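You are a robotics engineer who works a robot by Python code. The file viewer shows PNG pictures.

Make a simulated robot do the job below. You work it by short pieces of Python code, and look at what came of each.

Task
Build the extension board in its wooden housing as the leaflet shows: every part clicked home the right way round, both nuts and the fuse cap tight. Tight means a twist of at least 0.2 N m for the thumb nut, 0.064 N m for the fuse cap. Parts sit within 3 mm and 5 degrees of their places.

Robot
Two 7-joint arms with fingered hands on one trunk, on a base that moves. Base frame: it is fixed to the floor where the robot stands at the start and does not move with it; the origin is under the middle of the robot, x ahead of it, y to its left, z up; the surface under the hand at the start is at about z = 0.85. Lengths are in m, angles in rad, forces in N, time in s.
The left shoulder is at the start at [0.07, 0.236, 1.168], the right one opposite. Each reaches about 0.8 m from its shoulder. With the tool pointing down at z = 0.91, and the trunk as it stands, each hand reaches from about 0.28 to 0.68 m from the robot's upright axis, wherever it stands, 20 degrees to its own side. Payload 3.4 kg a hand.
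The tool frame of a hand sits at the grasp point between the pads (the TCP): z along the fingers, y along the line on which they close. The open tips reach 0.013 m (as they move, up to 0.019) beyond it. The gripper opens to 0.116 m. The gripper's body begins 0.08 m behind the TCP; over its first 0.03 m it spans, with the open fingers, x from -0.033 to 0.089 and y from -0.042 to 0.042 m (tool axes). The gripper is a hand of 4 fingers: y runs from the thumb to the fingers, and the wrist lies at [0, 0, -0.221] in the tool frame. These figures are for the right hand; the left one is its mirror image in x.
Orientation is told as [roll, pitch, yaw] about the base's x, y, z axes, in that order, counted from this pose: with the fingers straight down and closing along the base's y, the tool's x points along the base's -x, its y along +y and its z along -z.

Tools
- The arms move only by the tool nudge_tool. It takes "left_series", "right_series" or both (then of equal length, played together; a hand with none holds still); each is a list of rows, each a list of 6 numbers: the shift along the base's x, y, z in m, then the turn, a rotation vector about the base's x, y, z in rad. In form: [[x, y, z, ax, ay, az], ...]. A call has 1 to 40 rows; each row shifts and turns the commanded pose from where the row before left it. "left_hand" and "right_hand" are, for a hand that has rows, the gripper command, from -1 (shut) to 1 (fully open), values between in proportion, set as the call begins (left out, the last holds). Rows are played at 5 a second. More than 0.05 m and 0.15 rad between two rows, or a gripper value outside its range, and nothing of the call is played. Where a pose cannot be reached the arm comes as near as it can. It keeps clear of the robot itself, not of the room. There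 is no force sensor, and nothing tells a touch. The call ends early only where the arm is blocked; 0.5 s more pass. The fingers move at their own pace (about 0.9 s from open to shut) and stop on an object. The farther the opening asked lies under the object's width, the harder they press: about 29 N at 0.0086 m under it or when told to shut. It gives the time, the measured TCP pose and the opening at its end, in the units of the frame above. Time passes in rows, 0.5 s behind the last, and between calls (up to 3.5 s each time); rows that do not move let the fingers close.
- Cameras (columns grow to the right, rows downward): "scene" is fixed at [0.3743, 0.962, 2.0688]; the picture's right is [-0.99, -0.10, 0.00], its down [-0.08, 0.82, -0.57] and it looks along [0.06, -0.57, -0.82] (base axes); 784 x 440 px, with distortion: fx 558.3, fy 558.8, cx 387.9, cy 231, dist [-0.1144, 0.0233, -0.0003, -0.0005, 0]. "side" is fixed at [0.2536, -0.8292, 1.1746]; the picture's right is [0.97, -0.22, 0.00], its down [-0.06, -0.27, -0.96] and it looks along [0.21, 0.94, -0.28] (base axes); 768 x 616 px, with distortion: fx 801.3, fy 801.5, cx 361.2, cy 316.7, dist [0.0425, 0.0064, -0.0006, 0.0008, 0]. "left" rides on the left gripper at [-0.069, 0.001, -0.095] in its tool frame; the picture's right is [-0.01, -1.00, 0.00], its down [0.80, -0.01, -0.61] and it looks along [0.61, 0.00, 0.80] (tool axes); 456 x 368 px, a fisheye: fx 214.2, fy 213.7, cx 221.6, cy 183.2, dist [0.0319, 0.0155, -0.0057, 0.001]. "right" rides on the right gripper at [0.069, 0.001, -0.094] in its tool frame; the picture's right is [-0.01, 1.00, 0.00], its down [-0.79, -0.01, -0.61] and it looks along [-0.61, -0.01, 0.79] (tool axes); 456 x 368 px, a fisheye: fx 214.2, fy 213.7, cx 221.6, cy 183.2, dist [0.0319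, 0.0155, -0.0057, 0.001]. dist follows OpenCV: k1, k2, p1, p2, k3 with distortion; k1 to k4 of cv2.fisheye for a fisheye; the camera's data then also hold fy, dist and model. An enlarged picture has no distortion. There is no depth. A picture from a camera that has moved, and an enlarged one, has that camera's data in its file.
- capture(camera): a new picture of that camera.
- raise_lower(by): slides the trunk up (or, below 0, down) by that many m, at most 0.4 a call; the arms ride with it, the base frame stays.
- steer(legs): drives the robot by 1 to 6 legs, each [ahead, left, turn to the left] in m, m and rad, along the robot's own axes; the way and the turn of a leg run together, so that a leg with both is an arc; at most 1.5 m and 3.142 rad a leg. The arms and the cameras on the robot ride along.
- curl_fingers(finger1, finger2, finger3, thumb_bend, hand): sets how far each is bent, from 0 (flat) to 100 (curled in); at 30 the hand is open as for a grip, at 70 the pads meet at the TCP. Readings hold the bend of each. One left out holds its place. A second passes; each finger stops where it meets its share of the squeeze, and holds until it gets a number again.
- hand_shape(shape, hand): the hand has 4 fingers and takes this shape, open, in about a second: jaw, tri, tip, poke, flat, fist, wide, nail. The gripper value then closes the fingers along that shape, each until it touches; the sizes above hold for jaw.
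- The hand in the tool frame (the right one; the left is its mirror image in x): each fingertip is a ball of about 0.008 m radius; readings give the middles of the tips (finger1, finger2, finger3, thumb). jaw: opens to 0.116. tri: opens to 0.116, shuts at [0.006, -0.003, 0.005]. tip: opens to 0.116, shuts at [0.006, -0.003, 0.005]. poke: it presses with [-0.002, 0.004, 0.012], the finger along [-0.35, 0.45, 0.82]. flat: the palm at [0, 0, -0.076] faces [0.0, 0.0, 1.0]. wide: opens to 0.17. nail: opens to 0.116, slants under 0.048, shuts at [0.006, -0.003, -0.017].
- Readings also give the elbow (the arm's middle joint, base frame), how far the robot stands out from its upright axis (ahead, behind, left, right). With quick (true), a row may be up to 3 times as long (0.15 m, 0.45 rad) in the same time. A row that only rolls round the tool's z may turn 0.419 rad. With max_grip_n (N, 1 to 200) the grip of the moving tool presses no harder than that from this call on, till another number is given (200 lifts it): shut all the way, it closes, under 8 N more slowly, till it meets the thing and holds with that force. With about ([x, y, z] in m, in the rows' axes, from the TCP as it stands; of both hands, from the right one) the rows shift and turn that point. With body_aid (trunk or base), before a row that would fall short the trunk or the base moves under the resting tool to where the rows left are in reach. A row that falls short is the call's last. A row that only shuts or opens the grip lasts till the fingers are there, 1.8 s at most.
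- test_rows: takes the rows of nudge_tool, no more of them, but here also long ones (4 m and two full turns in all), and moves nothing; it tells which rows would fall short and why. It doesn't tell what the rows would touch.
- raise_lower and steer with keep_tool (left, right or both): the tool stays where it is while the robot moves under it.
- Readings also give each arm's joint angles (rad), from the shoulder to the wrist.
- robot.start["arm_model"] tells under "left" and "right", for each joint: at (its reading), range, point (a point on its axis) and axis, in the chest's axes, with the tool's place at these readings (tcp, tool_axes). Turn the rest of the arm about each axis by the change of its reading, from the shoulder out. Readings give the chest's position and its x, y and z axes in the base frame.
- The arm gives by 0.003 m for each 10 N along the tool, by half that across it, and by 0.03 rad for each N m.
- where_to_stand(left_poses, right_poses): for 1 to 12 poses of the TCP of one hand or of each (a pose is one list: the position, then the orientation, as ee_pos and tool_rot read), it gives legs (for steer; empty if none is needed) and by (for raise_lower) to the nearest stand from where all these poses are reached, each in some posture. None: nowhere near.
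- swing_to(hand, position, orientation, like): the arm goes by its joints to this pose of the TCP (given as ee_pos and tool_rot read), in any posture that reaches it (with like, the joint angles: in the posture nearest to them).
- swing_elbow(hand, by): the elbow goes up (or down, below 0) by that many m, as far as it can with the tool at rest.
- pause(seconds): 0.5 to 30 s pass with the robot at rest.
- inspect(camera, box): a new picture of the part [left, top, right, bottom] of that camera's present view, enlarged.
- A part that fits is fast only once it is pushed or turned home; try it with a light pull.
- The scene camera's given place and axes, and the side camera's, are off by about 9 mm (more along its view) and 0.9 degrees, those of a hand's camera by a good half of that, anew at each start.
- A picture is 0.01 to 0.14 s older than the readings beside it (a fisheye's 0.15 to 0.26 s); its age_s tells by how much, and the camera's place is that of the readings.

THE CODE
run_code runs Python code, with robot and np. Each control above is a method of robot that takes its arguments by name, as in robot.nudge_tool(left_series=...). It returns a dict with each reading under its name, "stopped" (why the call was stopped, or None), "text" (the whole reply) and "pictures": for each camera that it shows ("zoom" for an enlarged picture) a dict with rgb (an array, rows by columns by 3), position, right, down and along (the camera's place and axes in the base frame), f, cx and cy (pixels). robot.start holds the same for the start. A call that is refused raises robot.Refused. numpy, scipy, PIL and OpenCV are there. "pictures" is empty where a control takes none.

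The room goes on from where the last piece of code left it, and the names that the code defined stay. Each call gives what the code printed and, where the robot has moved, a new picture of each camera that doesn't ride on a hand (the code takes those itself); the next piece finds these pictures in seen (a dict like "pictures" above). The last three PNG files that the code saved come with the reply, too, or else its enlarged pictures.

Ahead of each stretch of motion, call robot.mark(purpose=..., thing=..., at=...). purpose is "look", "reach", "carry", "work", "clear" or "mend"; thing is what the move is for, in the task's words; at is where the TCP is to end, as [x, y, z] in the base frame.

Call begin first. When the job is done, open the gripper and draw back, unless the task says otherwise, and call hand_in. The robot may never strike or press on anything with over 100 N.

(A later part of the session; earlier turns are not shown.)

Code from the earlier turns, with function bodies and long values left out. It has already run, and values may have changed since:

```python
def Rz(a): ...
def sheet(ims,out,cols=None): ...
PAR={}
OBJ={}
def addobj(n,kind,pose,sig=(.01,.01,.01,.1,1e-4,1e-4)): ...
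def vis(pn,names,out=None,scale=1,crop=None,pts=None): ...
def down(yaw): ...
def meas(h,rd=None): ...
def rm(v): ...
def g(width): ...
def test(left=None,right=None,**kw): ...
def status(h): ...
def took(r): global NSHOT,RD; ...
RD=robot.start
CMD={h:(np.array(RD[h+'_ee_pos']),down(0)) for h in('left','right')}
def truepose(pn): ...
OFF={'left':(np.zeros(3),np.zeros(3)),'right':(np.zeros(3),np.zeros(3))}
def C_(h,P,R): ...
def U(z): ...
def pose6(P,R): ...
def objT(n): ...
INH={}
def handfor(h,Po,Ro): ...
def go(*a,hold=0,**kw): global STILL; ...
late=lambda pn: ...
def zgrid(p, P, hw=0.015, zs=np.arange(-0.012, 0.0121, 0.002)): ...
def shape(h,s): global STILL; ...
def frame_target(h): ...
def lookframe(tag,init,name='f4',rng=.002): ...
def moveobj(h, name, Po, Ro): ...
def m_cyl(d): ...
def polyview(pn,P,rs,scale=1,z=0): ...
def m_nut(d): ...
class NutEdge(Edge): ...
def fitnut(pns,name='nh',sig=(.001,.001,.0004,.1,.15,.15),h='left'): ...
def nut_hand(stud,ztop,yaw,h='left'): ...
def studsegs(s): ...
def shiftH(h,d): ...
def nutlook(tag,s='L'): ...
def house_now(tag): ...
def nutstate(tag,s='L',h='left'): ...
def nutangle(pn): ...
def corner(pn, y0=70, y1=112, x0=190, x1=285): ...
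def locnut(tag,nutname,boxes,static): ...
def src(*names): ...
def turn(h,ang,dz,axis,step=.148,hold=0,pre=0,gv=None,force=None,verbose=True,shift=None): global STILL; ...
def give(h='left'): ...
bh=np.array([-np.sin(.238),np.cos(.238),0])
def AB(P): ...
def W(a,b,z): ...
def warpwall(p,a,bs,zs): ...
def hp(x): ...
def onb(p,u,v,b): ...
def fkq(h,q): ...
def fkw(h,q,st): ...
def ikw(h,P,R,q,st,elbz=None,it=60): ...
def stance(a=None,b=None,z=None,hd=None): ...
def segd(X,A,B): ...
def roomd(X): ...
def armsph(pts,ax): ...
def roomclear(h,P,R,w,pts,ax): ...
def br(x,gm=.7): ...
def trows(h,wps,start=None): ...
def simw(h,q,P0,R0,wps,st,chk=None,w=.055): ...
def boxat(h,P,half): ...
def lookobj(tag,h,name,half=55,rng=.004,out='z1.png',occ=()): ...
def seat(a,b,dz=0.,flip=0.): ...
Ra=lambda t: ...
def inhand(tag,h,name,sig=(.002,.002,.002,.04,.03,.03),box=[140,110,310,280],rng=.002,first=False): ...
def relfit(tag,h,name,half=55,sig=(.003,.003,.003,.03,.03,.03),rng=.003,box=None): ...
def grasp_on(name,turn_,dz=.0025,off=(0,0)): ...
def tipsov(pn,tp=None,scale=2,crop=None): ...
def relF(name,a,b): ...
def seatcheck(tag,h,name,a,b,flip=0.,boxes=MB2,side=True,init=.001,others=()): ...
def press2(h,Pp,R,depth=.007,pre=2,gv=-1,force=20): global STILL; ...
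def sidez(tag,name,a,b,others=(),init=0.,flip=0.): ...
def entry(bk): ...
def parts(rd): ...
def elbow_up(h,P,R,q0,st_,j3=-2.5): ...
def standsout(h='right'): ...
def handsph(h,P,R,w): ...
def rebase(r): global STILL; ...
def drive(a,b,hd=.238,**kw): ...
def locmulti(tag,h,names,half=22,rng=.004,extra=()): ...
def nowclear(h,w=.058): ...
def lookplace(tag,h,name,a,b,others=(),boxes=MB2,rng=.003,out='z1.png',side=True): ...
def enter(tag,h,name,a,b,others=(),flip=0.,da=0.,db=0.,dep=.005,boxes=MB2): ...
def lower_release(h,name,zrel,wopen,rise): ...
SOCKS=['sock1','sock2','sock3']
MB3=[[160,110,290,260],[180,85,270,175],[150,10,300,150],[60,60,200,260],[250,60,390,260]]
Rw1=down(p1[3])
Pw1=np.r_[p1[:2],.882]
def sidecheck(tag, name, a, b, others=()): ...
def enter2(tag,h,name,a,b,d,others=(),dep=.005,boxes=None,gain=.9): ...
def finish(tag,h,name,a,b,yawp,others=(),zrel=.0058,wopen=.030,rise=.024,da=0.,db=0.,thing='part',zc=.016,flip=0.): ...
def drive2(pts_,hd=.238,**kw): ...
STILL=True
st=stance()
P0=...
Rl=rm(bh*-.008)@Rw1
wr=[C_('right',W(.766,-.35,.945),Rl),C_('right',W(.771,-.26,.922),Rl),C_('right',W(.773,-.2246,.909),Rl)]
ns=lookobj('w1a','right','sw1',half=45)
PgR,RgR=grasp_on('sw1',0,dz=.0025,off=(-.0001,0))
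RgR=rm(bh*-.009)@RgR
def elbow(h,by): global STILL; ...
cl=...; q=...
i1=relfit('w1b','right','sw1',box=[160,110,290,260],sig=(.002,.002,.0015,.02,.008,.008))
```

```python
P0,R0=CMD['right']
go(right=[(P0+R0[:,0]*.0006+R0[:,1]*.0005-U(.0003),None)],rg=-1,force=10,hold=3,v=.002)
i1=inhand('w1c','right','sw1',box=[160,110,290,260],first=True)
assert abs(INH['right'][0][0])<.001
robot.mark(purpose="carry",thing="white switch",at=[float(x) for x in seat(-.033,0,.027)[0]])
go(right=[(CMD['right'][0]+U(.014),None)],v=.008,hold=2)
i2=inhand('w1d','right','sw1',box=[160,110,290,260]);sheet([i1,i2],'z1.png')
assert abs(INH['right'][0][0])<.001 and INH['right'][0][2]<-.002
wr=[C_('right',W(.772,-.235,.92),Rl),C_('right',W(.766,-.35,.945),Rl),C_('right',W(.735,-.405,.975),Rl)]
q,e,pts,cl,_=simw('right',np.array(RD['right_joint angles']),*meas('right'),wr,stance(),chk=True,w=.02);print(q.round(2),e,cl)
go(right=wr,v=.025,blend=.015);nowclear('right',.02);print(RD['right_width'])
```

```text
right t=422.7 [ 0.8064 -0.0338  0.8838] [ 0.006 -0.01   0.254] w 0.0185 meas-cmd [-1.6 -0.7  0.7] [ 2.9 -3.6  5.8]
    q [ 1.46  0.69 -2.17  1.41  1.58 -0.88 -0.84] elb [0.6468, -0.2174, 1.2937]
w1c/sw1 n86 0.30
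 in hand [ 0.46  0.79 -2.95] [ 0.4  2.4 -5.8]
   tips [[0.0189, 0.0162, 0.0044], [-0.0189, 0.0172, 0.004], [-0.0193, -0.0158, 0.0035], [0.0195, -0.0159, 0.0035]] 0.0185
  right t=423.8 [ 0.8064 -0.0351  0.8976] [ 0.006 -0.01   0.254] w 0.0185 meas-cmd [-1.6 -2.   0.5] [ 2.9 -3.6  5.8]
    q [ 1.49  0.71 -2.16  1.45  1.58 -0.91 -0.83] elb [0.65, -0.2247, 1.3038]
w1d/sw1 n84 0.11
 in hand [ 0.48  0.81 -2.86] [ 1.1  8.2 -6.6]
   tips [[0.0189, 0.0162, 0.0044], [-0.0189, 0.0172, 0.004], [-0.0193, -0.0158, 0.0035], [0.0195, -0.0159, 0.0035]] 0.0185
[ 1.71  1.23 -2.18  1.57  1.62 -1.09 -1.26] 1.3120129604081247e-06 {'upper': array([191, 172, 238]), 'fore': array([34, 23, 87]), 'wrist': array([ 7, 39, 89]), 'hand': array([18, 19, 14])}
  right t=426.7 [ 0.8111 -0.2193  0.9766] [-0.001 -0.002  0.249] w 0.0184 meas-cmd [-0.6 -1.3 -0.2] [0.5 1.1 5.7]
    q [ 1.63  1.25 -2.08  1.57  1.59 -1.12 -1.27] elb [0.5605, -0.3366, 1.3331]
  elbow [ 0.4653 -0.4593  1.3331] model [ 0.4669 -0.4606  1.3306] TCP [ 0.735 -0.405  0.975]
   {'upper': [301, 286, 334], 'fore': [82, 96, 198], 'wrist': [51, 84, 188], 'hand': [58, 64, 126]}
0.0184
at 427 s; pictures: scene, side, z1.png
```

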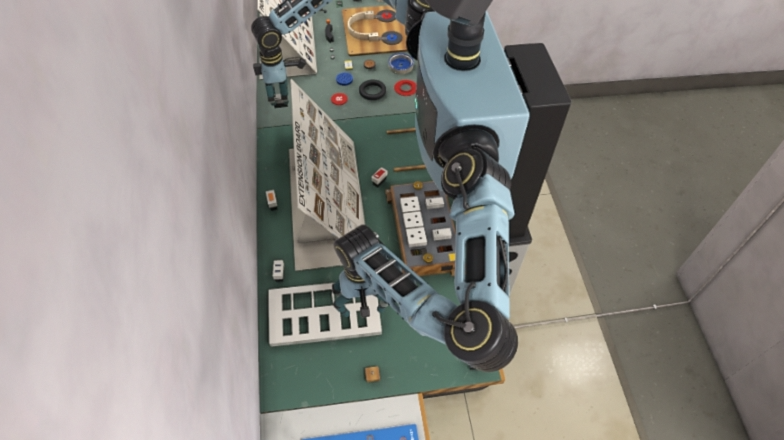

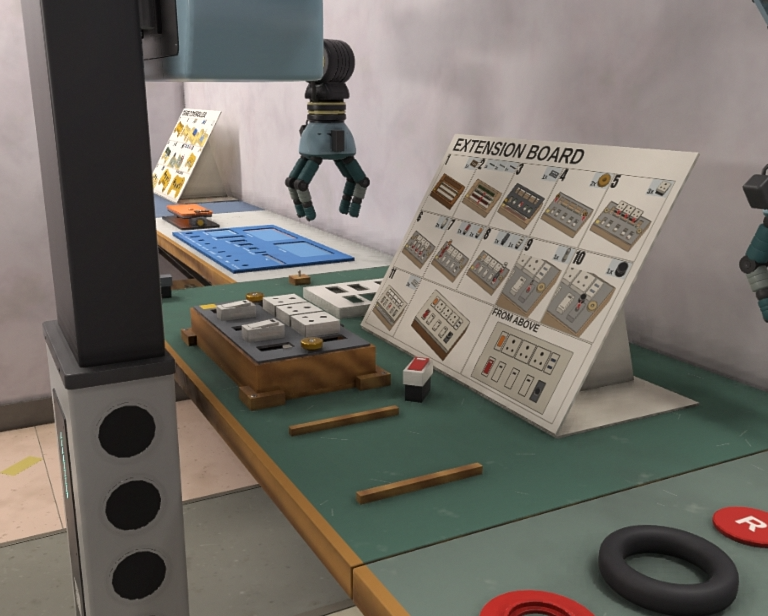

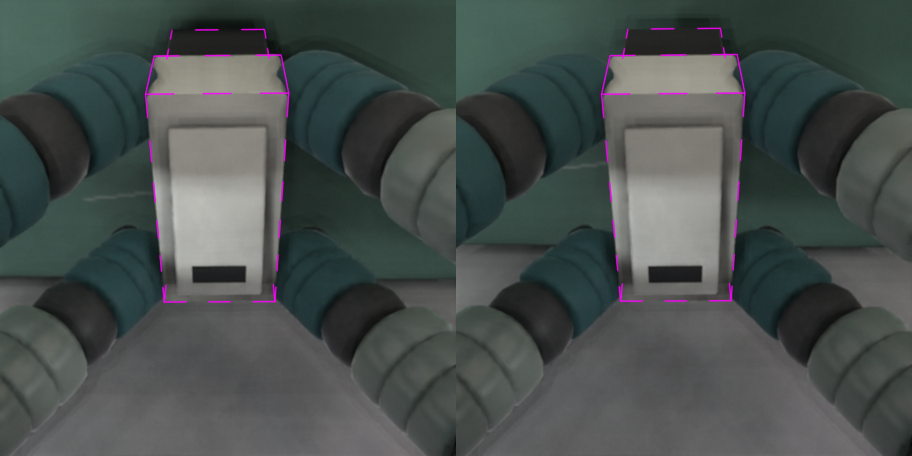

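```python
drive2([(.10,.03)])
house_now('hs5')
for n,(a,b) in dict(sock1=(.033,-.05),sock2=(.033,0),sock3=(.033,.05),sw3=(-.033,-.05),sw2=(-.033,.05)).items(): addobj(n,OBJ[n],pose6(*seat(a,b)),(.0003,.0003,.0002,.005,.001,.001))
OFF['right']=(np.array([.002,-.001,-.001]),np.zeros(3));CMD['right']=(meas('right')[0]-np.array([-.0006,-.001,0]),meas('right')[1])
Ph,Rh=C_('right',*handfor('right',*seat(-.033,0,.027)))
wr=[(W(.44,-.27,.975),Rh),(Ph+U(.028)-bh*.03,Rh),(Ph+U(.02),Rh),(Ph,Rh)]
q,e,pts,cl,_=simw('right',np.array(RD['right_joint angles']),*CMD['right'],wr,stance(),chk=True,w=.02);print(q.round(2),e,cl)
assert e<.001 and min(cl['hand'])>10
go(right=wr,hold=3,blend=.02)
print(RD['right_width'])
DONE=SOCKS+['sw3','sw2']
lookplace('w1e','right','sw1',-.033,0,DONE,boxes=MB3);sidecheck('w1eS','sw1',-.033,0,DONE)
```

```text
left t=428.4 [0.3081 0.3767 0.9927] [ 0.007 -0.004  1.806] w 0.0573 meas-cmd [ 1.1 -0.4  4.1] [ 4.5 -0.4 10.2]
  right t=428.4 [ 0.634  -0.2614  0.9746] [-0.001  0.     0.241] w 0.0184 meas-cmd [-2.  -2.3 -1.8] [ 2.9 -4.5  2.1]
base [0.0999 0.0312] 0.237 chest z 1.3377 None
[0.0048, 0.0008, 1.0]
 frame at [-0.73  1.24] 1.0 [0.24 0.44]
[ 1.28  0.23 -1.98  2.07  1.07 -1.32  0.4 ] 2.5762817426833695e-06 {'upper': array([335, 235, 239]), 'fore': array([266, 172, 226]), 'wrist': array([235, 142, 194]), 'hand': array([243,  53, 142])}
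  right t=432.0 [0.3227 0.1131 0.9386] [ 0.    -0.008  0.233] w 0.0184 meas-cmd [-5.3 -0.3  1. ] [-1.2 -0.1  0.6]
    q [ 1.28  0.24 -1.97  2.1   1.07 -1.33  0.41] elb [0.4755, -0.1429, 1.2433]
0.0184
 fit [0.25 0.26 0.4  0.51 0.21 0.31 0.34 0.55 0.11 0.22 0.38 0.35 0.33 0.33 0.26 0.31 0.41]
 true right [0.3228 0.1108 0.9386] [-0.0003 -0.0026  0.2325] true-cmd [-5.2  -2.56  0.97] [-2.7  5.1  0.1]
w1ea/sw1 n78 0.15; w1eb/sw1 n86 0.34
 in hand [ 0.17  1.09 -2.67] [ 10.9   3.8 -12.7]
  sw1 in housing frame mm [-40.77   1.67  46.79] rot mrad [-11.2   1.2   7.1] +- [0.05 0.02 0.1  1.93 2.28 1.01]
  sw1 foot vs window mm [-7.08  0.07  8.84] rot [-11.2   1.2   6.2]  head above seat 28.79
  side cam foot [-6.94  0.04  8.64] frame shift [-0.02 -0.04 -0.06]
at 432 s; pictures: scene, side, z1.png
```

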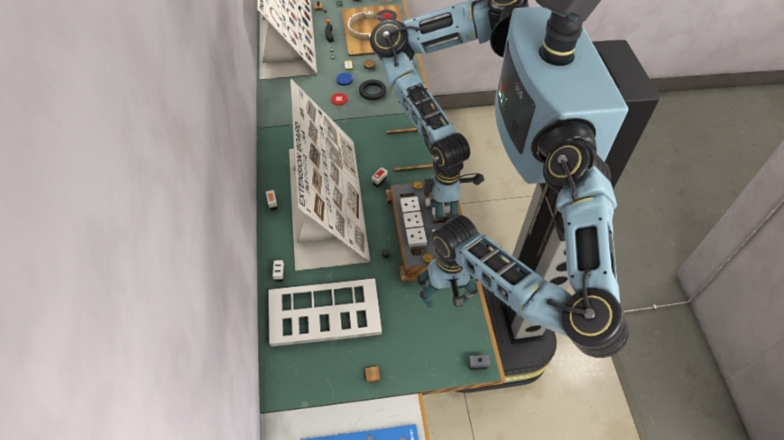

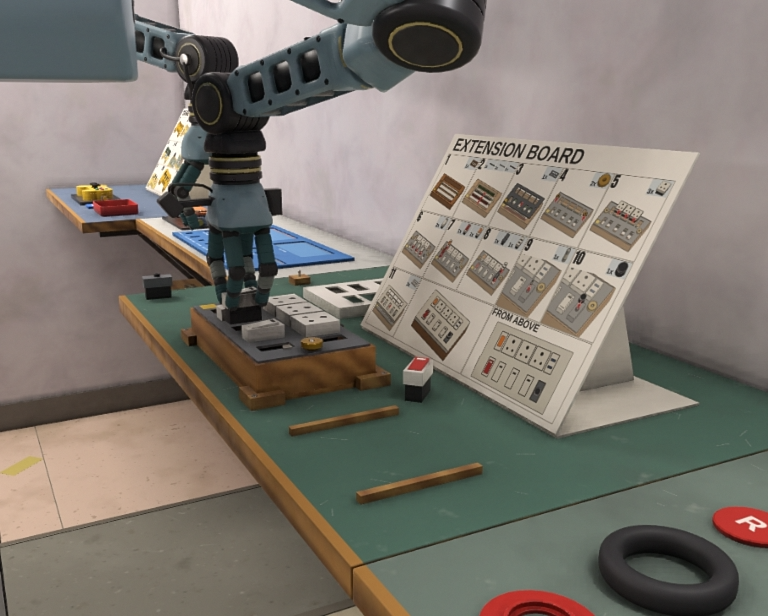

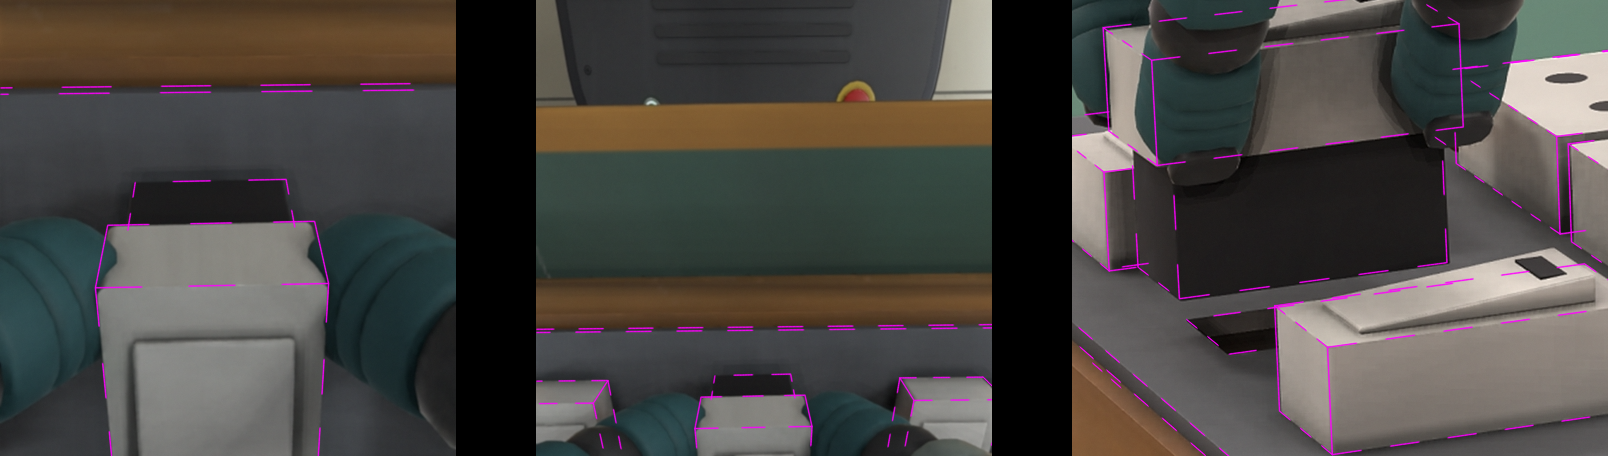

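```python
Pa,Ra2=moveobj('right','sw1',*seat(-.033,0,.022))
go(right=[(Pa+U(.002),Ra2),(Pa,Ra2)],v=.006,hold=3,blend=.002)
d,e=lookplace('w1f','right','sw1',-.033,0,DONE,boxes=MB3);x=sidecheck('w1fS','sw1',-.033,0,DONE)
dd=np.array([(d[0]+x[0])/2,d[1]]);print(dd*1000)
```

```text
right t=433.3 [0.3308 0.1134 0.9317] [ 0.006 -0.015  0.227] w 0.0184 meas-cmd [-4.1 -1.2  0.8] [-4.9 -7.1  0.8]
    q [ 1.27  0.25 -1.98  2.07  1.04 -1.31  0.39] elb [0.4728, -0.1393, 1.2455]
 fit [0.58 0.82 0.27 0.33 0.4  0.12 0.27 0.32 0.18 0.11 0.38 0.32 0.67 0.23 0.5  0.4  0.22 0.29]
 true right [0.3306 0.1124 0.9314] [ 0.0062 -0.0111  0.2226] true-cmd [-4.33 -2.24  0.55] [-5.6 -3.2 -3.6]
w1fa/sw1 n85 0.22; w1fb/sw1 n91 0.32
 in hand [ 0.19  0.92 -2.58] [14.4  2.4 -9.2]
  sw1 in housing frame mm [-32.84   1.13  39.49] rot mrad [-8.2 -8.7 -6.2] +- [0.05 0.02 0.1  1.94 1.97 1.04]
  sw1 foot vs window mm [ 1.2  -0.37  1.55] rot [-8.2 -8.7 -7.2]  head above seat 21.50
  side cam foot [ 1.25 -0.38  1.38] frame shift [ 0.01 -0.04 -0.08]
[ 1.2245 -0.371 ]
at 433 s; pictures: scene, side, z1.png
```

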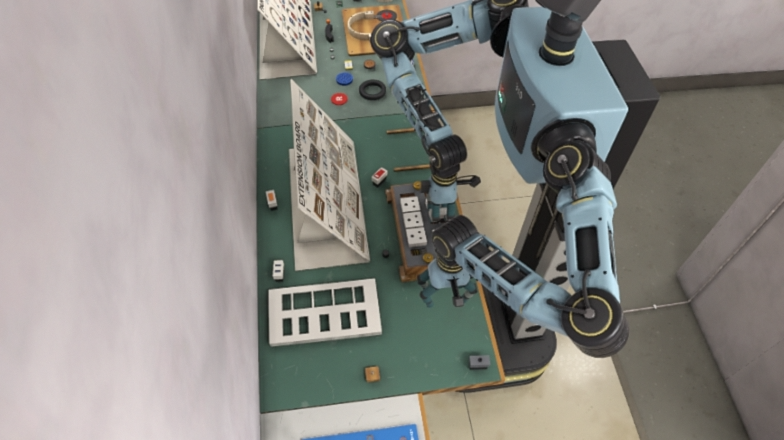

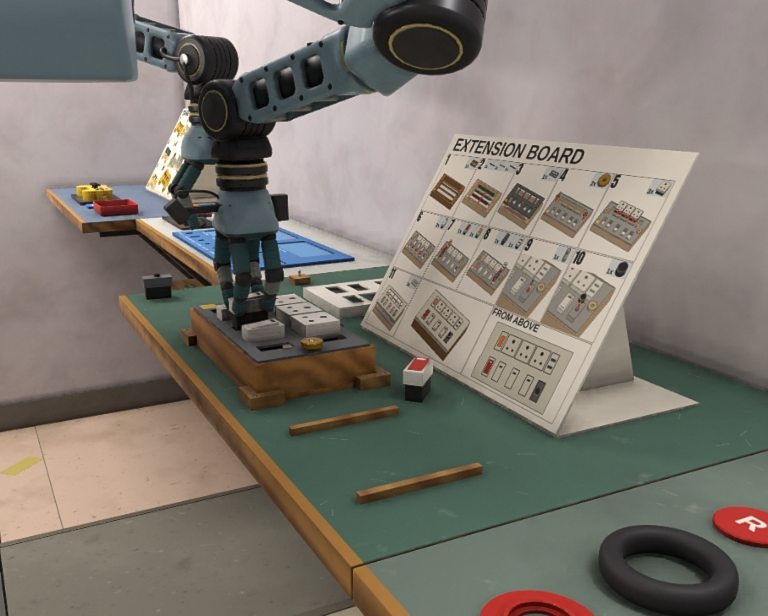

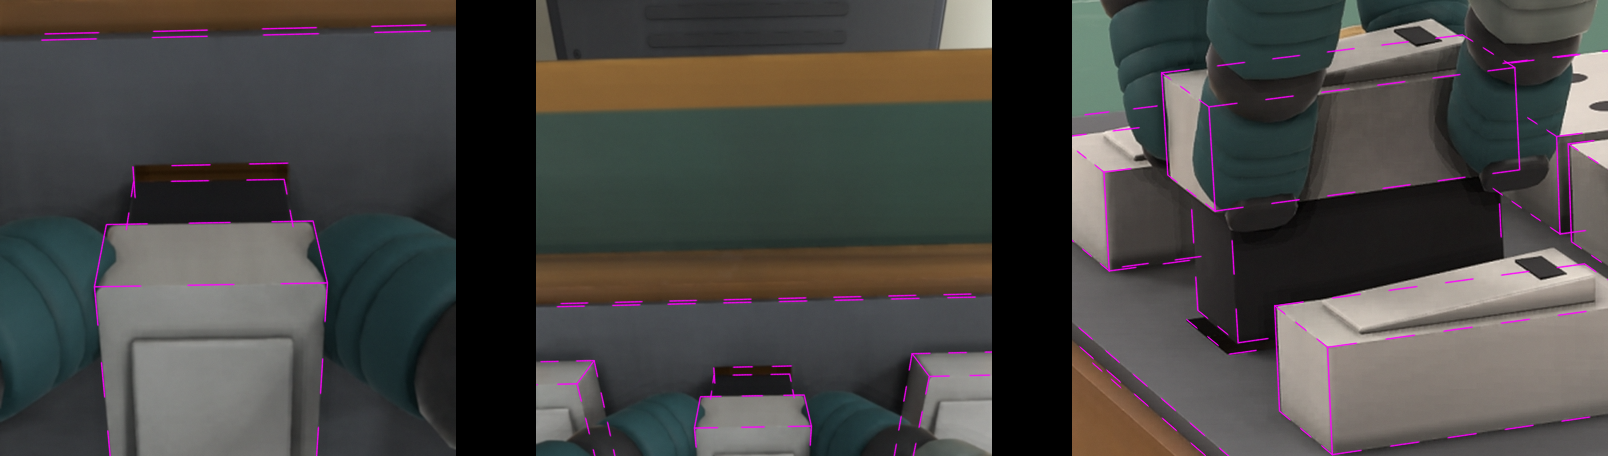

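```python
def enter2(tag,h,name,a,b,d,others=(),dep=.005,boxes=None,gain=.95):
    global STILL
    sh=-Rz(PAR['P:f5'][3])@np.array([d[0],d[1],0])*gain
    rows=[[*sh,0,0,0],[0.]*6]+[[0,0,-dep/3,0,0,0]]*3+[[0.]*6]*2
    r=robot.nudge_tool(**{h+'_series':[[float(v) for v in x] for x in rows]});took(r);CMD[h]=(CMD[h][0]+sh-U(dep),CMD[h][1]);STILL=True;status(h)
    d,e=lookplace(tag,h,name,a,b,others,boxes=boxes or MB3);return d[2]<-.002 and np.abs(e).max()<.04
ok=enter2('w1g','right','sw1',-.033,0,dd,DONE);print(ok)
if ok: finish('w1h','right','sw1',-.033,0,0.,others=['sw3'],da=.002,wopen=.028,zrel=.006,thing='white switch')
```

```text
right t=434.9 [0.3293 0.1136 0.9269] [ 0.006 -0.015  0.227] w 0.0184 meas-cmd [-4.4 -1.1  1. ] [-4.9 -7.1  0.8]
 fit [0.41 0.22 0.37 0.45 0.14 0.32 0.19 0.31 0.22 0.17 0.34 0.51 0.21 0.49 0.33 0.37 0.3 ]
 true right [0.3292 0.1124 0.9269] [ 0.0066 -0.0126  0.2232] true-cmd [-4.48 -2.24  1.04] [-4.9 -4.5 -3. ]
w1ga/sw1 n80 0.23; w1gb/sw1 n89 0.22
 in hand [ 0.2   0.91 -2.64] [15.4 -1.2 -8.1]
  sw1 in housing frame mm [-34.16   1.51  35.05] rot mrad [ -8.9 -13.8  -6.8] +- [0.05 0.03 0.1  1.97 1.96 1.12]
  sw1 foot vs window mm [ 0.05 -0.02 -2.9 ] rot [ -8.9 -13.8  -7.8]  head above seat 17.05
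True
  right t=436.2 [0.3293 0.114  0.9173] [ 0.006 -0.015  0.227] w 0.0184 meas-cmd [-4.4 -0.7  2.5] [-4.9 -7.1  0.8]
    q [ 1.24  0.24 -2.01  2.04  1.01 -1.29  0.39] elb [0.4701, -0.1411, 1.2361]
  right t=437.5 [0.329  0.114  0.9171] [ 0.006 -0.015  0.227] w 0.0282 meas-cmd [-4.7 -0.7  2.3] [-4.9 -7.1  0.8]
  right t=438.6 [0.3298 0.1135 0.9411] [ 0.006 -0.015  0.227] w 0.0287 meas-cmd [-3.9 -1.2  2.3] [-4.9 -7.1  0.8]
    q [ 1.28  0.26 -1.96  2.09  1.06 -1.33  0.4 ] elb [0.4756, -0.1436, 1.248]
  sw1_s foot vs window mm [ -0.15   0.08 -18.79] rot [  1.   -0.1 -10. ]  head above seat 1.16
  right t=440.8 [0.3304 0.1146 0.927 ] [ 0.007 -0.007  0.244] w 0.0 meas-cmd [-5.3 -1.2  7. ] [ 3.6 -9.7  2. ]
  TCP over contact mm -1.5, force about 20 N
  sw1_s foot vs window mm [ -0.15   0.22 -19.87] rot [5.2 2.1 0.8]  head above seat 0.08
at 441 s; pictures: scene, side, z1.png, z2.png
```

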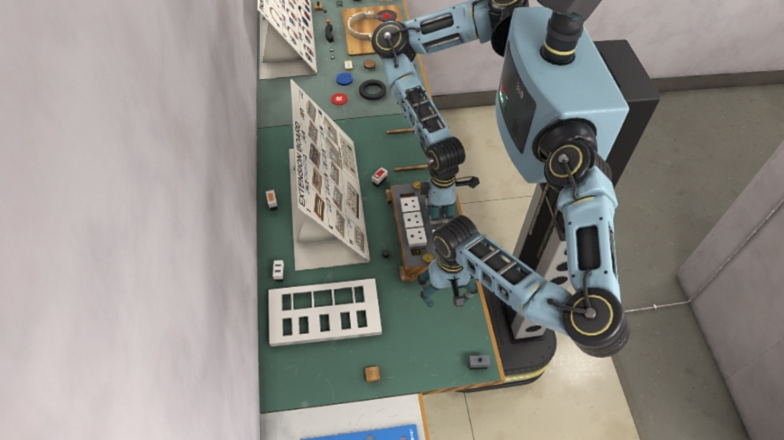

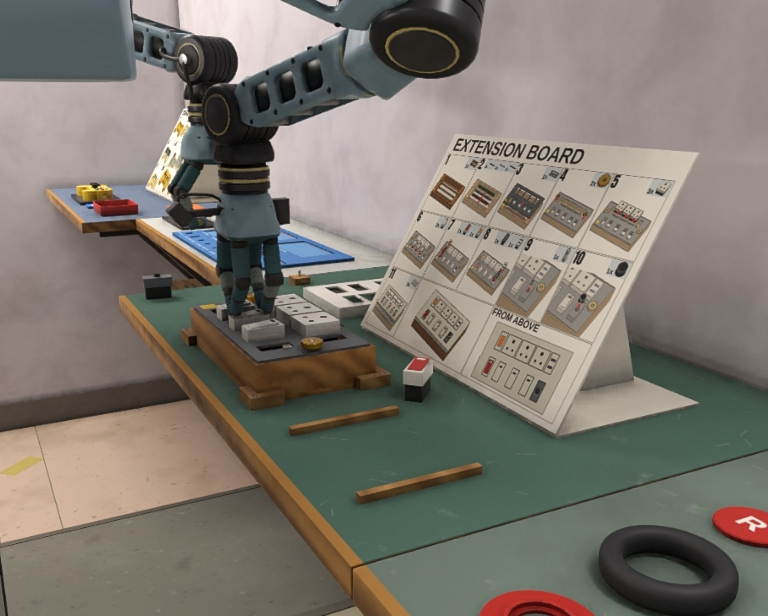

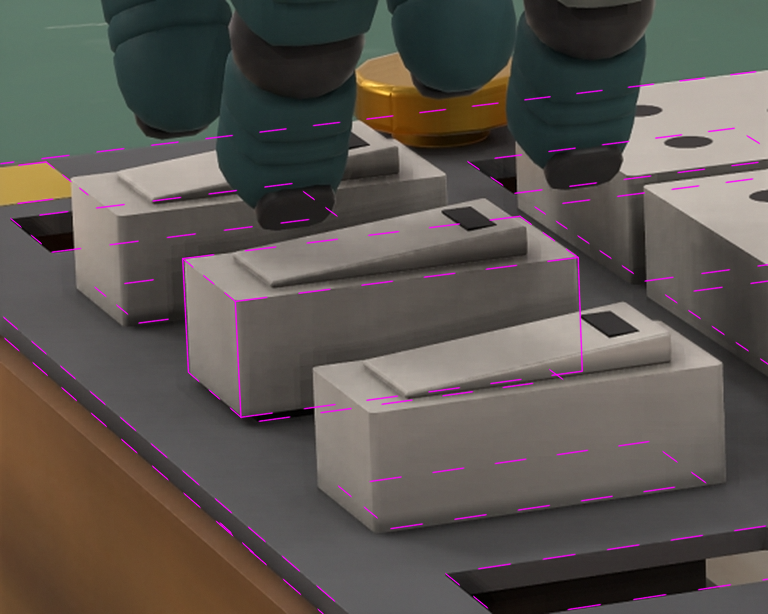

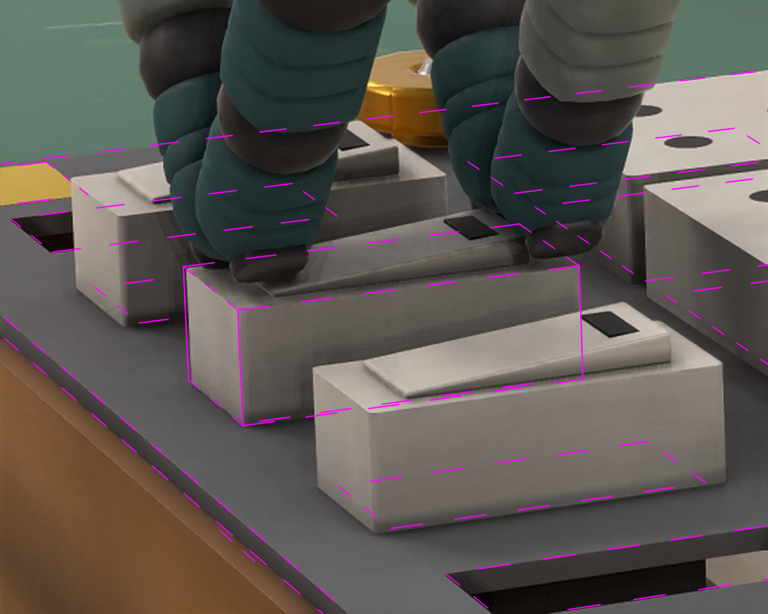

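```python
DONE=SOCKS+['sw3','sw2','sw1']
pr_=PAR['P:redsw'];Rr=down(pr_[3]);Pr=np.r_[pr_[:2],.882]
robot.mark(purpose="reach",thing="red switch",at=[float(x) for x in Pr])
OFF['right']=(np.array([-.004,-.002,.001]),np.zeros(3))
wr=[(CMD['right'][0]+U(.035),CMD['right'][1]),C_('right',W(.46,-.14,.95),Rr),C_('right',Pr+U(.03),Rr)]
go(right=wr,rg=g(.033),hold=3,blend=.02)
ns=lookobj('ra','right','redsw',half=45)
```

```text
right t=443.5 [ 0.4984 -0.0384  0.9125] [-0.004 -0.002  1.019] w 0.0344 meas-cmd [-4.8 -3.2  1.5] [-0.4 -4.5  4.1]
    q [ 1.48  0.8  -2.16  1.96  1.22 -1.   -1.07] elb [0.453, -0.2857, 1.3033]
 fit [0.14] [-2.2  0.6 -0.8 -0.4  1.  -2. ]
 true right [ 0.499  -0.0388  0.9113] [-0.0032 -0.0015  1.0213] true-cmd [-4.26 -3.63  0.3 ] [-0.3 -3.5  6.4]
 obj in tool [-1.49  0.71 26.8 ] yaw diff 0.0064
at 444 s; pictures: scene, side, z1.png
```

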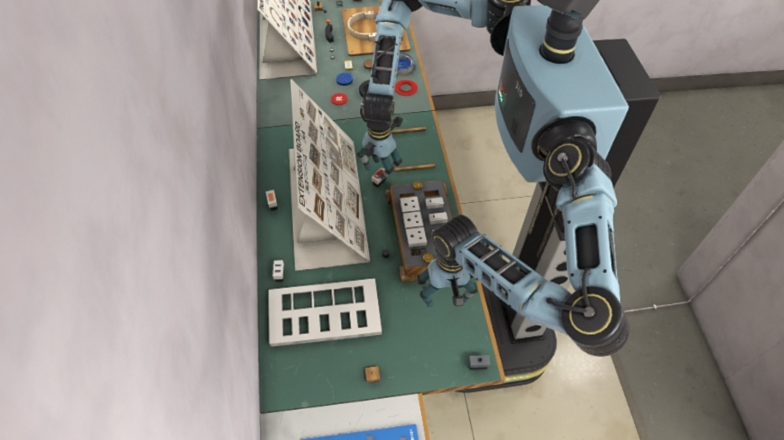

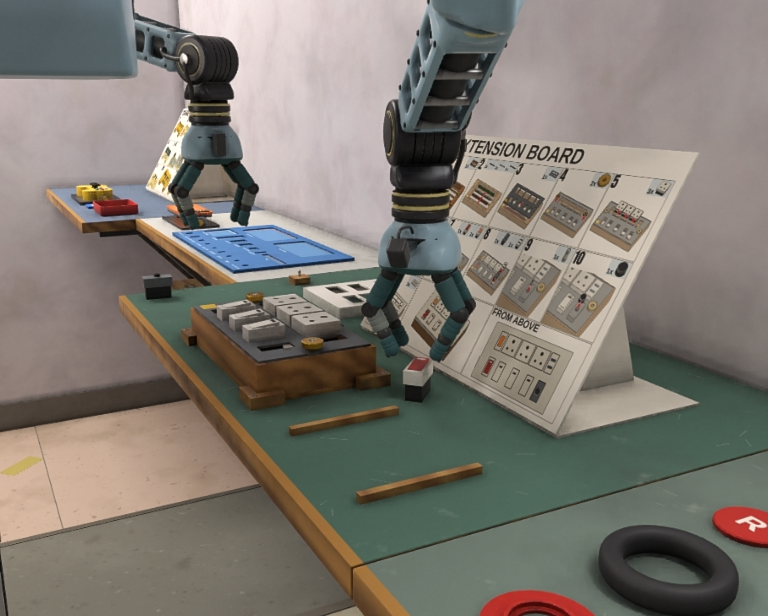

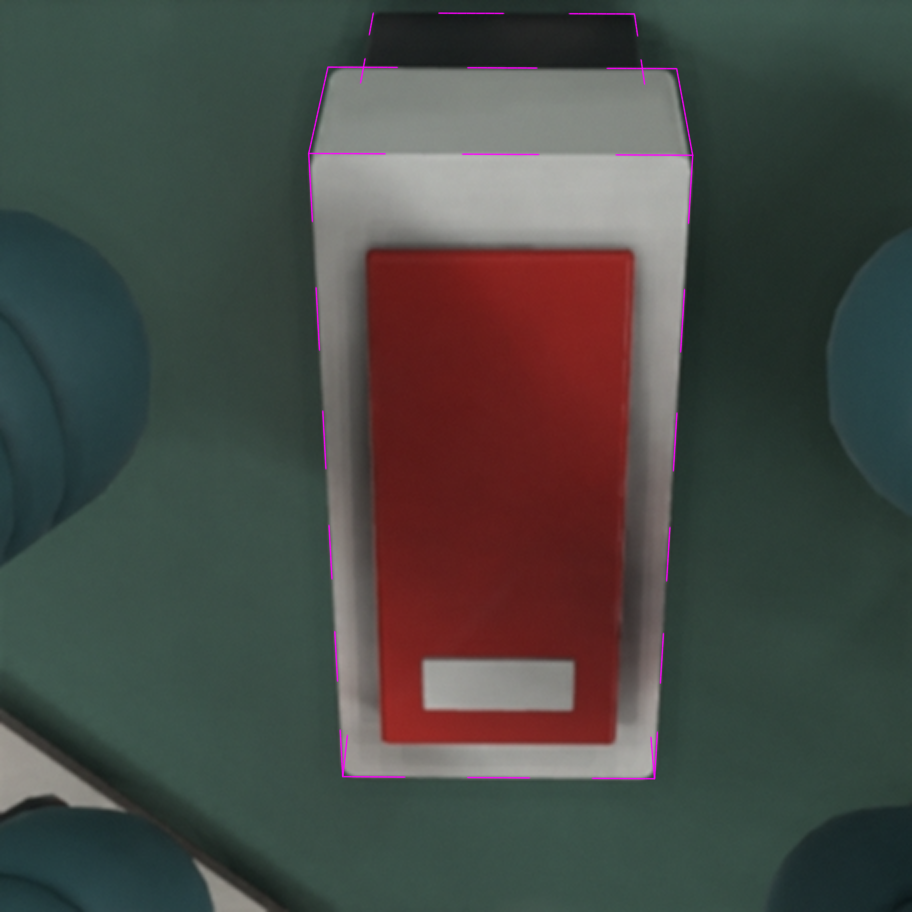

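```python
def graspmod(tag,h,name,turn_=0.,dz=.002,off=(-.0001,0),box=[160,110,290,260],force=10):
    Pg_,Rg_=grasp_on(name,turn_,dz=dz,off=off)
    go(**{h:[C_(h,Pg_+U(.02),Rg_),C_(h,Pg_,Rg_)]},v=.008,hold=3,blend=.003)
    i0=relfit(tag+'1',h,name,box=box,sig=(.002,.002,.0015,.02,.008,.008))
    Pt,Rt=truepose(tag+'1');x=Rt.T@(objT(name)[0]-Pt);err=x-[off[0],off[1],-dz];print(' err',np.round(err*1000,2))
    assert np.abs(err).max()<.0025
    go(**{h:[(CMD[h][0]+Rt@err*.9,None)],h[0]+'g':-1},force=force,hold=4,v=.002)
    i1=inhand(tag+'2',h,name,box=box,first=True);sheet([i0,i1],'z1.png')
graspmod('rb','right','redsw')
```

```text
right t=445.4 [ 0.4981 -0.0349  0.8845] [ 0.003 -0.003  1.01 ] w 0.0344 meas-cmd [-5.3 -1.3  2.3] [ 3.8 -2.6  1.4]
    q [ 1.41  0.76 -2.16  1.88  1.18 -0.95 -1.06] elb [0.457, -0.2773, 1.292]
rb1/redsw n97 0.09
 true right [ 0.4987 -0.0351  0.8835] [ 0.0042 -0.0045  1.0084] true-cmd [-4.74 -1.49  1.27] [ 5.7 -2.3 -0.1]
 obj in tool [ 0.72 -0.64 -1.24] [-4.6  3.6  2.7]
 err [ 0.82 -0.64  0.76]
  right t=447.0 [ 0.4992 -0.0366  0.8844] [ 0.003 -0.003  1.01 ] w 0.0201 meas-cmd [-4.3 -2.1  2.9] [ 3.8 -2.6  1.4]
    q [ 1.41  0.76 -2.16  1.88  1.18 -0.95 -1.06] elb [0.4578, -0.2791, 1.2894]
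rb2/redsw n86 0.10
 in hand [-0.32  0.48 -2.73] [ 9.9  8.9 12.4]
   tips [[0.0196, 0.0171, 0.0044], [-0.0191, 0.016, 0.004], [-0.0185, -0.017, 0.0039], [0.0186, -0.0158, 0.004]] 0.0201
at 447 s; pictures: scene, side, z1.png
```

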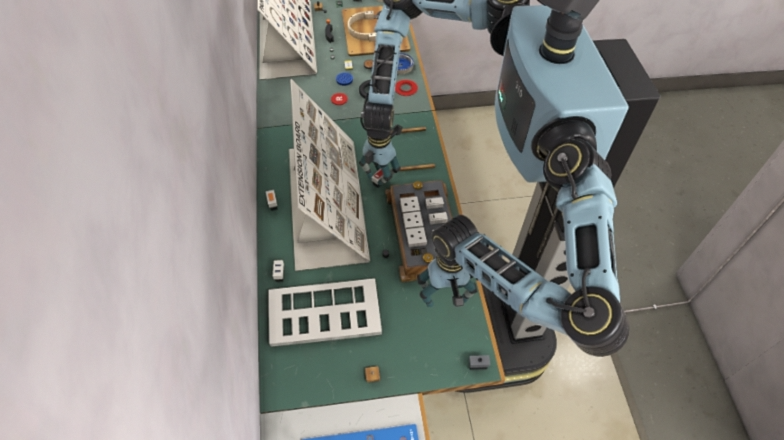

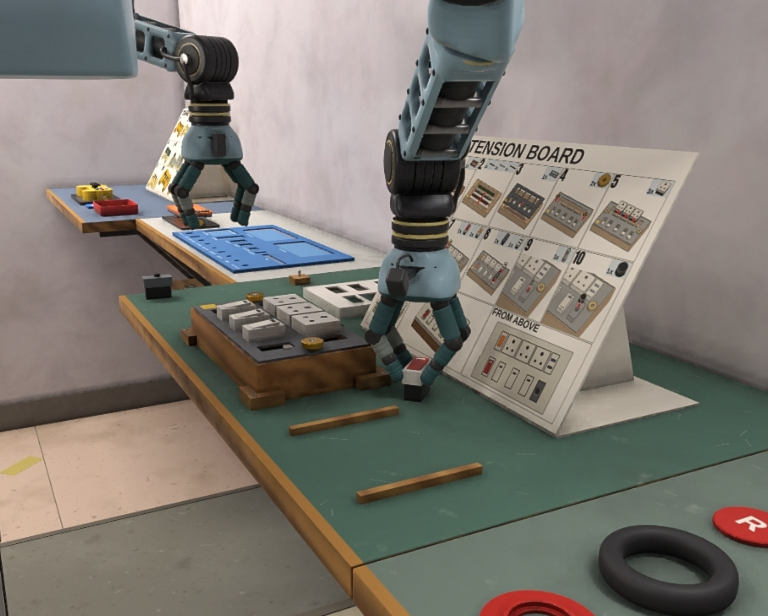

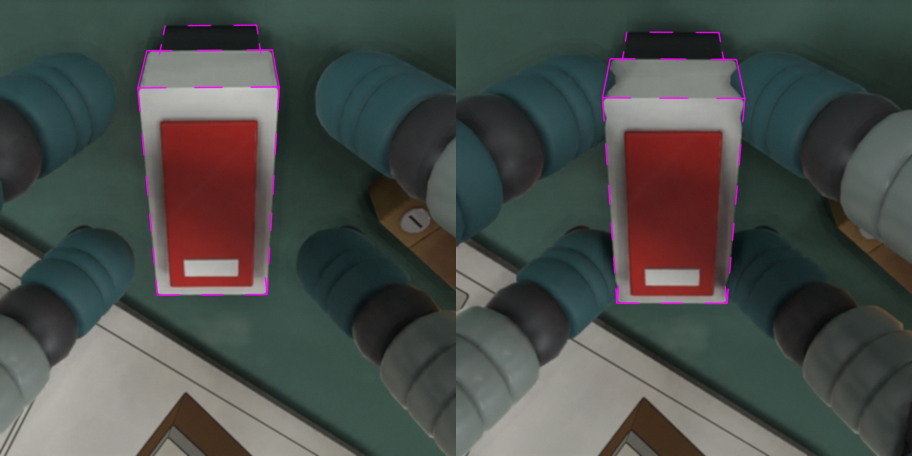

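```python
OFF['right']=(np.array([-.0045,-.002,.0015]),np.zeros(3))
Ph,Rh=C_('right',*handfor('right',*seat(-.033,.089,.028)))
robot.mark(purpose="carry",thing="red switch",at=[float(x) for x in Ph])
wr=[(CMD['right'][0]+U(.08),CMD['right'][1]),(Ph+U(.028)-bh*.02,Rh),(Ph+U(.02),Rh),(Ph,Rh)]
test(right=wr,blend=.015)
go(right=wr,hold=3,blend=.015,v=.033)
print(RD['right_width'])
d,e=lookplace('rc','right','redsw',-.033,.089,DONE,boxes=MB3);x=sidecheck('rcS','redsw',-.033,.089,DONE)
```

```text
13 rows: every row is in reach
right fingertips at the last pose, as now bent (base frame): [[0.286, 0.211, 0.934], [0.323, 0.22, 0.934], [0.331, 0.188, 0.934], [0.294, 0.179, 0.933]]
  right t=451.0 [0.3068 0.1997 0.9382] [ 0.005 -0.013  0.253] w 0.0201 meas-cmd [-5.8 -1.3  1.9] [-3.7 -5.   1.7]
    q [ 1.26 -0.06 -1.93  1.78  1.17 -1.33  0.37] elb [0.4506, -0.0582, 1.2454]
0.0201
 fit [0.41 0.57 0.31 0.43 0.37 0.21 0.24 0.23 0.26 0.4  0.39 0.38 0.14]
 true right [0.3075 0.1995 0.9363] [ 0.004  -0.0074  0.2485] true-cmd [-5.09 -1.51  0.05] [-6.   0.1 -2.8]
rca/redsw n87 0.27; rcb/redsw n91 0.25
 in hand [-0.57  0.4  -2.54] [13.  12.9 13. ]
  redsw in housing frame mm [-34.02  90.77  44.35] rot mrad [-8.9  5.5 -2.4] +- [0.05 0.03 0.11 1.93 2.   1.01]
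  redsw foot vs window mm [-0.39  0.25  6.41] rot [-8.9  5.5 -3.4]  head above seat 26.36
  side cam foot [-0.08  0.11  6.38] frame shift [ 0.28 -0.02 -0.08]
at 451 s; pictures: scene, side, z1.png
```

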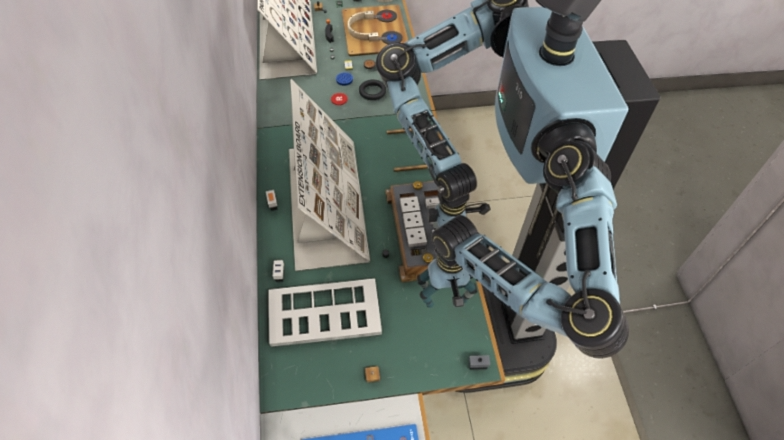

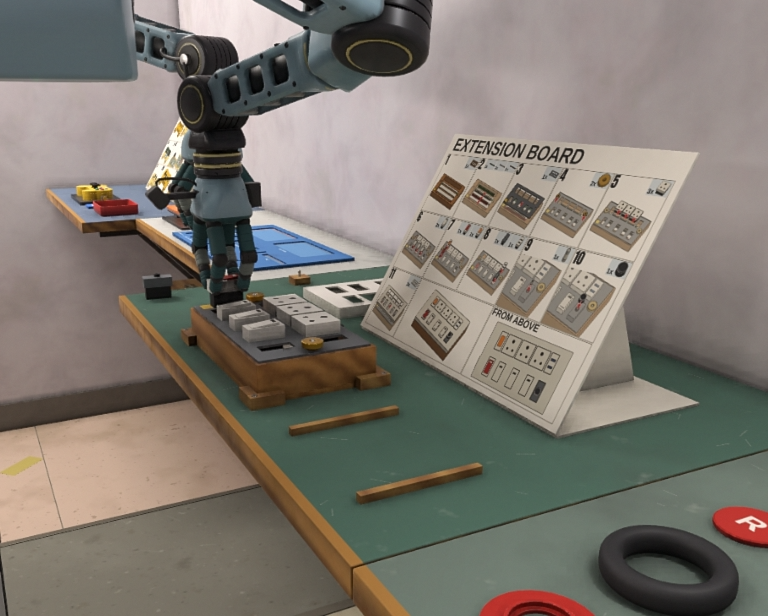

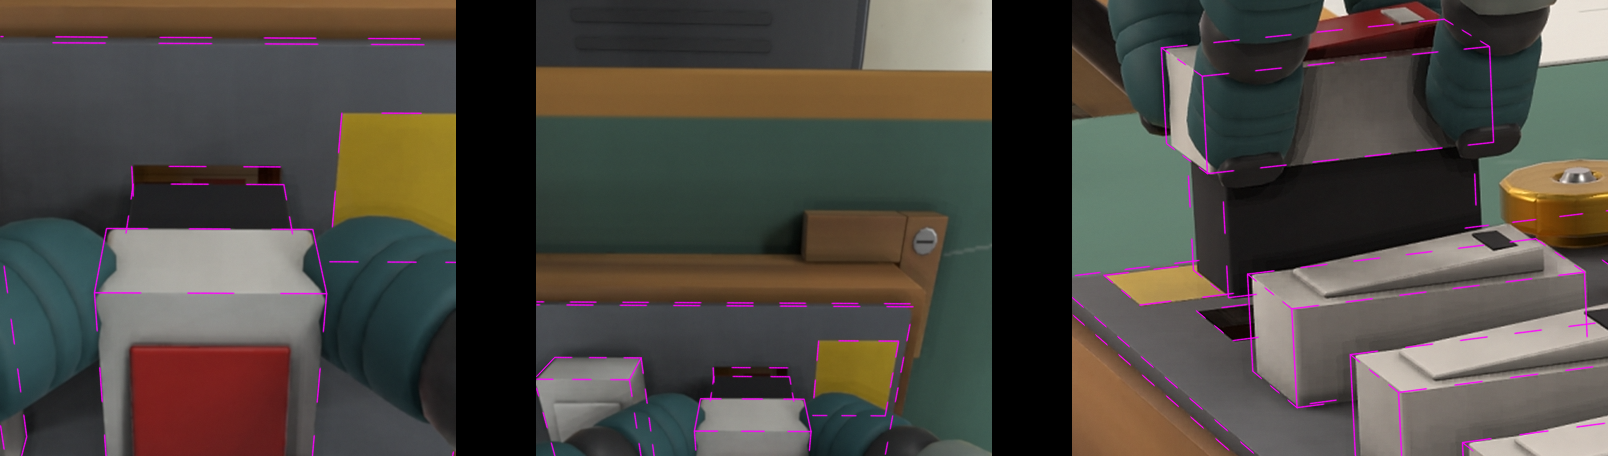

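```python
ok=enter2('rd','right','redsw',-.033,.089,[-.00025,.0002],DONE,dep=.0095);print(ok)
if ok: finish('re','right','redsw',-.033,.089,0.,others=['sw2','sw1','sw3'],da=.002,wopen=.027,zrel=.0125,rise=.016,thing='red switch')
```

```text
right t=452.4 [0.3078 0.2003 0.9288] [ 0.005 -0.011  0.253] w 0.0201 meas-cmd [-5.  -0.6  2. ] [-4.2 -3.1  1.7]
 fit [0.47 0.77 0.3  0.47 0.43 0.27 0.34 0.26 0.33 0.41 0.3  0.35 0.16]
 true right [0.3079 0.1993 0.9276] [ 0.0043 -0.0075  0.2483] true-cmd [-4.97 -1.62  0.87] [-5.7  0.1 -3. ]
rda/redsw n89 0.25; rdb/redsw n93 0.61
 in hand [-0.74  0.39 -2.37] [13.4  4.9 12.6]
  redsw in housing frame mm [-33.52  90.43  35.5 ] rot mrad [-9.  -2.6 -2.3] +- [0.05 0.03 0.1  1.89 1.9  1.16]
  redsw foot vs window mm [ 0.39 -0.09 -2.44] rot [-9.  -2.6 -3.3]  head above seat 17.51
True
  right t=453.4 [0.3083 0.1995 0.9245] [ 0.005 -0.013  0.253] w 0.0201 meas-cmd [-4.5 -1.4  2.7] [-3.7 -5.   1.7]
    q [ 1.23 -0.07 -1.95  1.75  1.14 -1.3   0.36] elb [0.4459, -0.0558, 1.2358]
  right t=454.7 [0.3083 0.1996 0.9243] [ 0.005 -0.013  0.253] w 0.0285 meas-cmd [-4.5 -1.3  2.5] [-3.7 -5.   1.7]
  right t=455.8 [0.3069 0.1994 0.9394] [ 0.005 -0.013  0.253] w 0.0284 meas-cmd [-5.9 -1.5  1.6] [-3.7 -5.   1.7]
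    q [ 1.26 -0.07 -1.93  1.78  1.17 -1.32  0.37] elb [0.4502, -0.0548, 1.2464]
  redsw_s foot vs window mm [  0.22  -0.09 -18.95] rot [ 1.1  4.6 -7.8]  head above seat 1.00
  right t=458.4 [0.3104 0.2001 0.9268] [ 0.006 -0.013  0.243] w 0.0 meas-cmd [-4.7 -1.5  6.7] [  3.2 -11.1   1. ]
  TCP over contact mm -1.7, force about 19 N
  redsw_s foot vs window mm [  0.45  -0.08 -19.97] rot [ 0.1 -2.9 -7.9]  head above seat -0.02
at 458 s; pictures: scene, side, z1.png, z2.png
```

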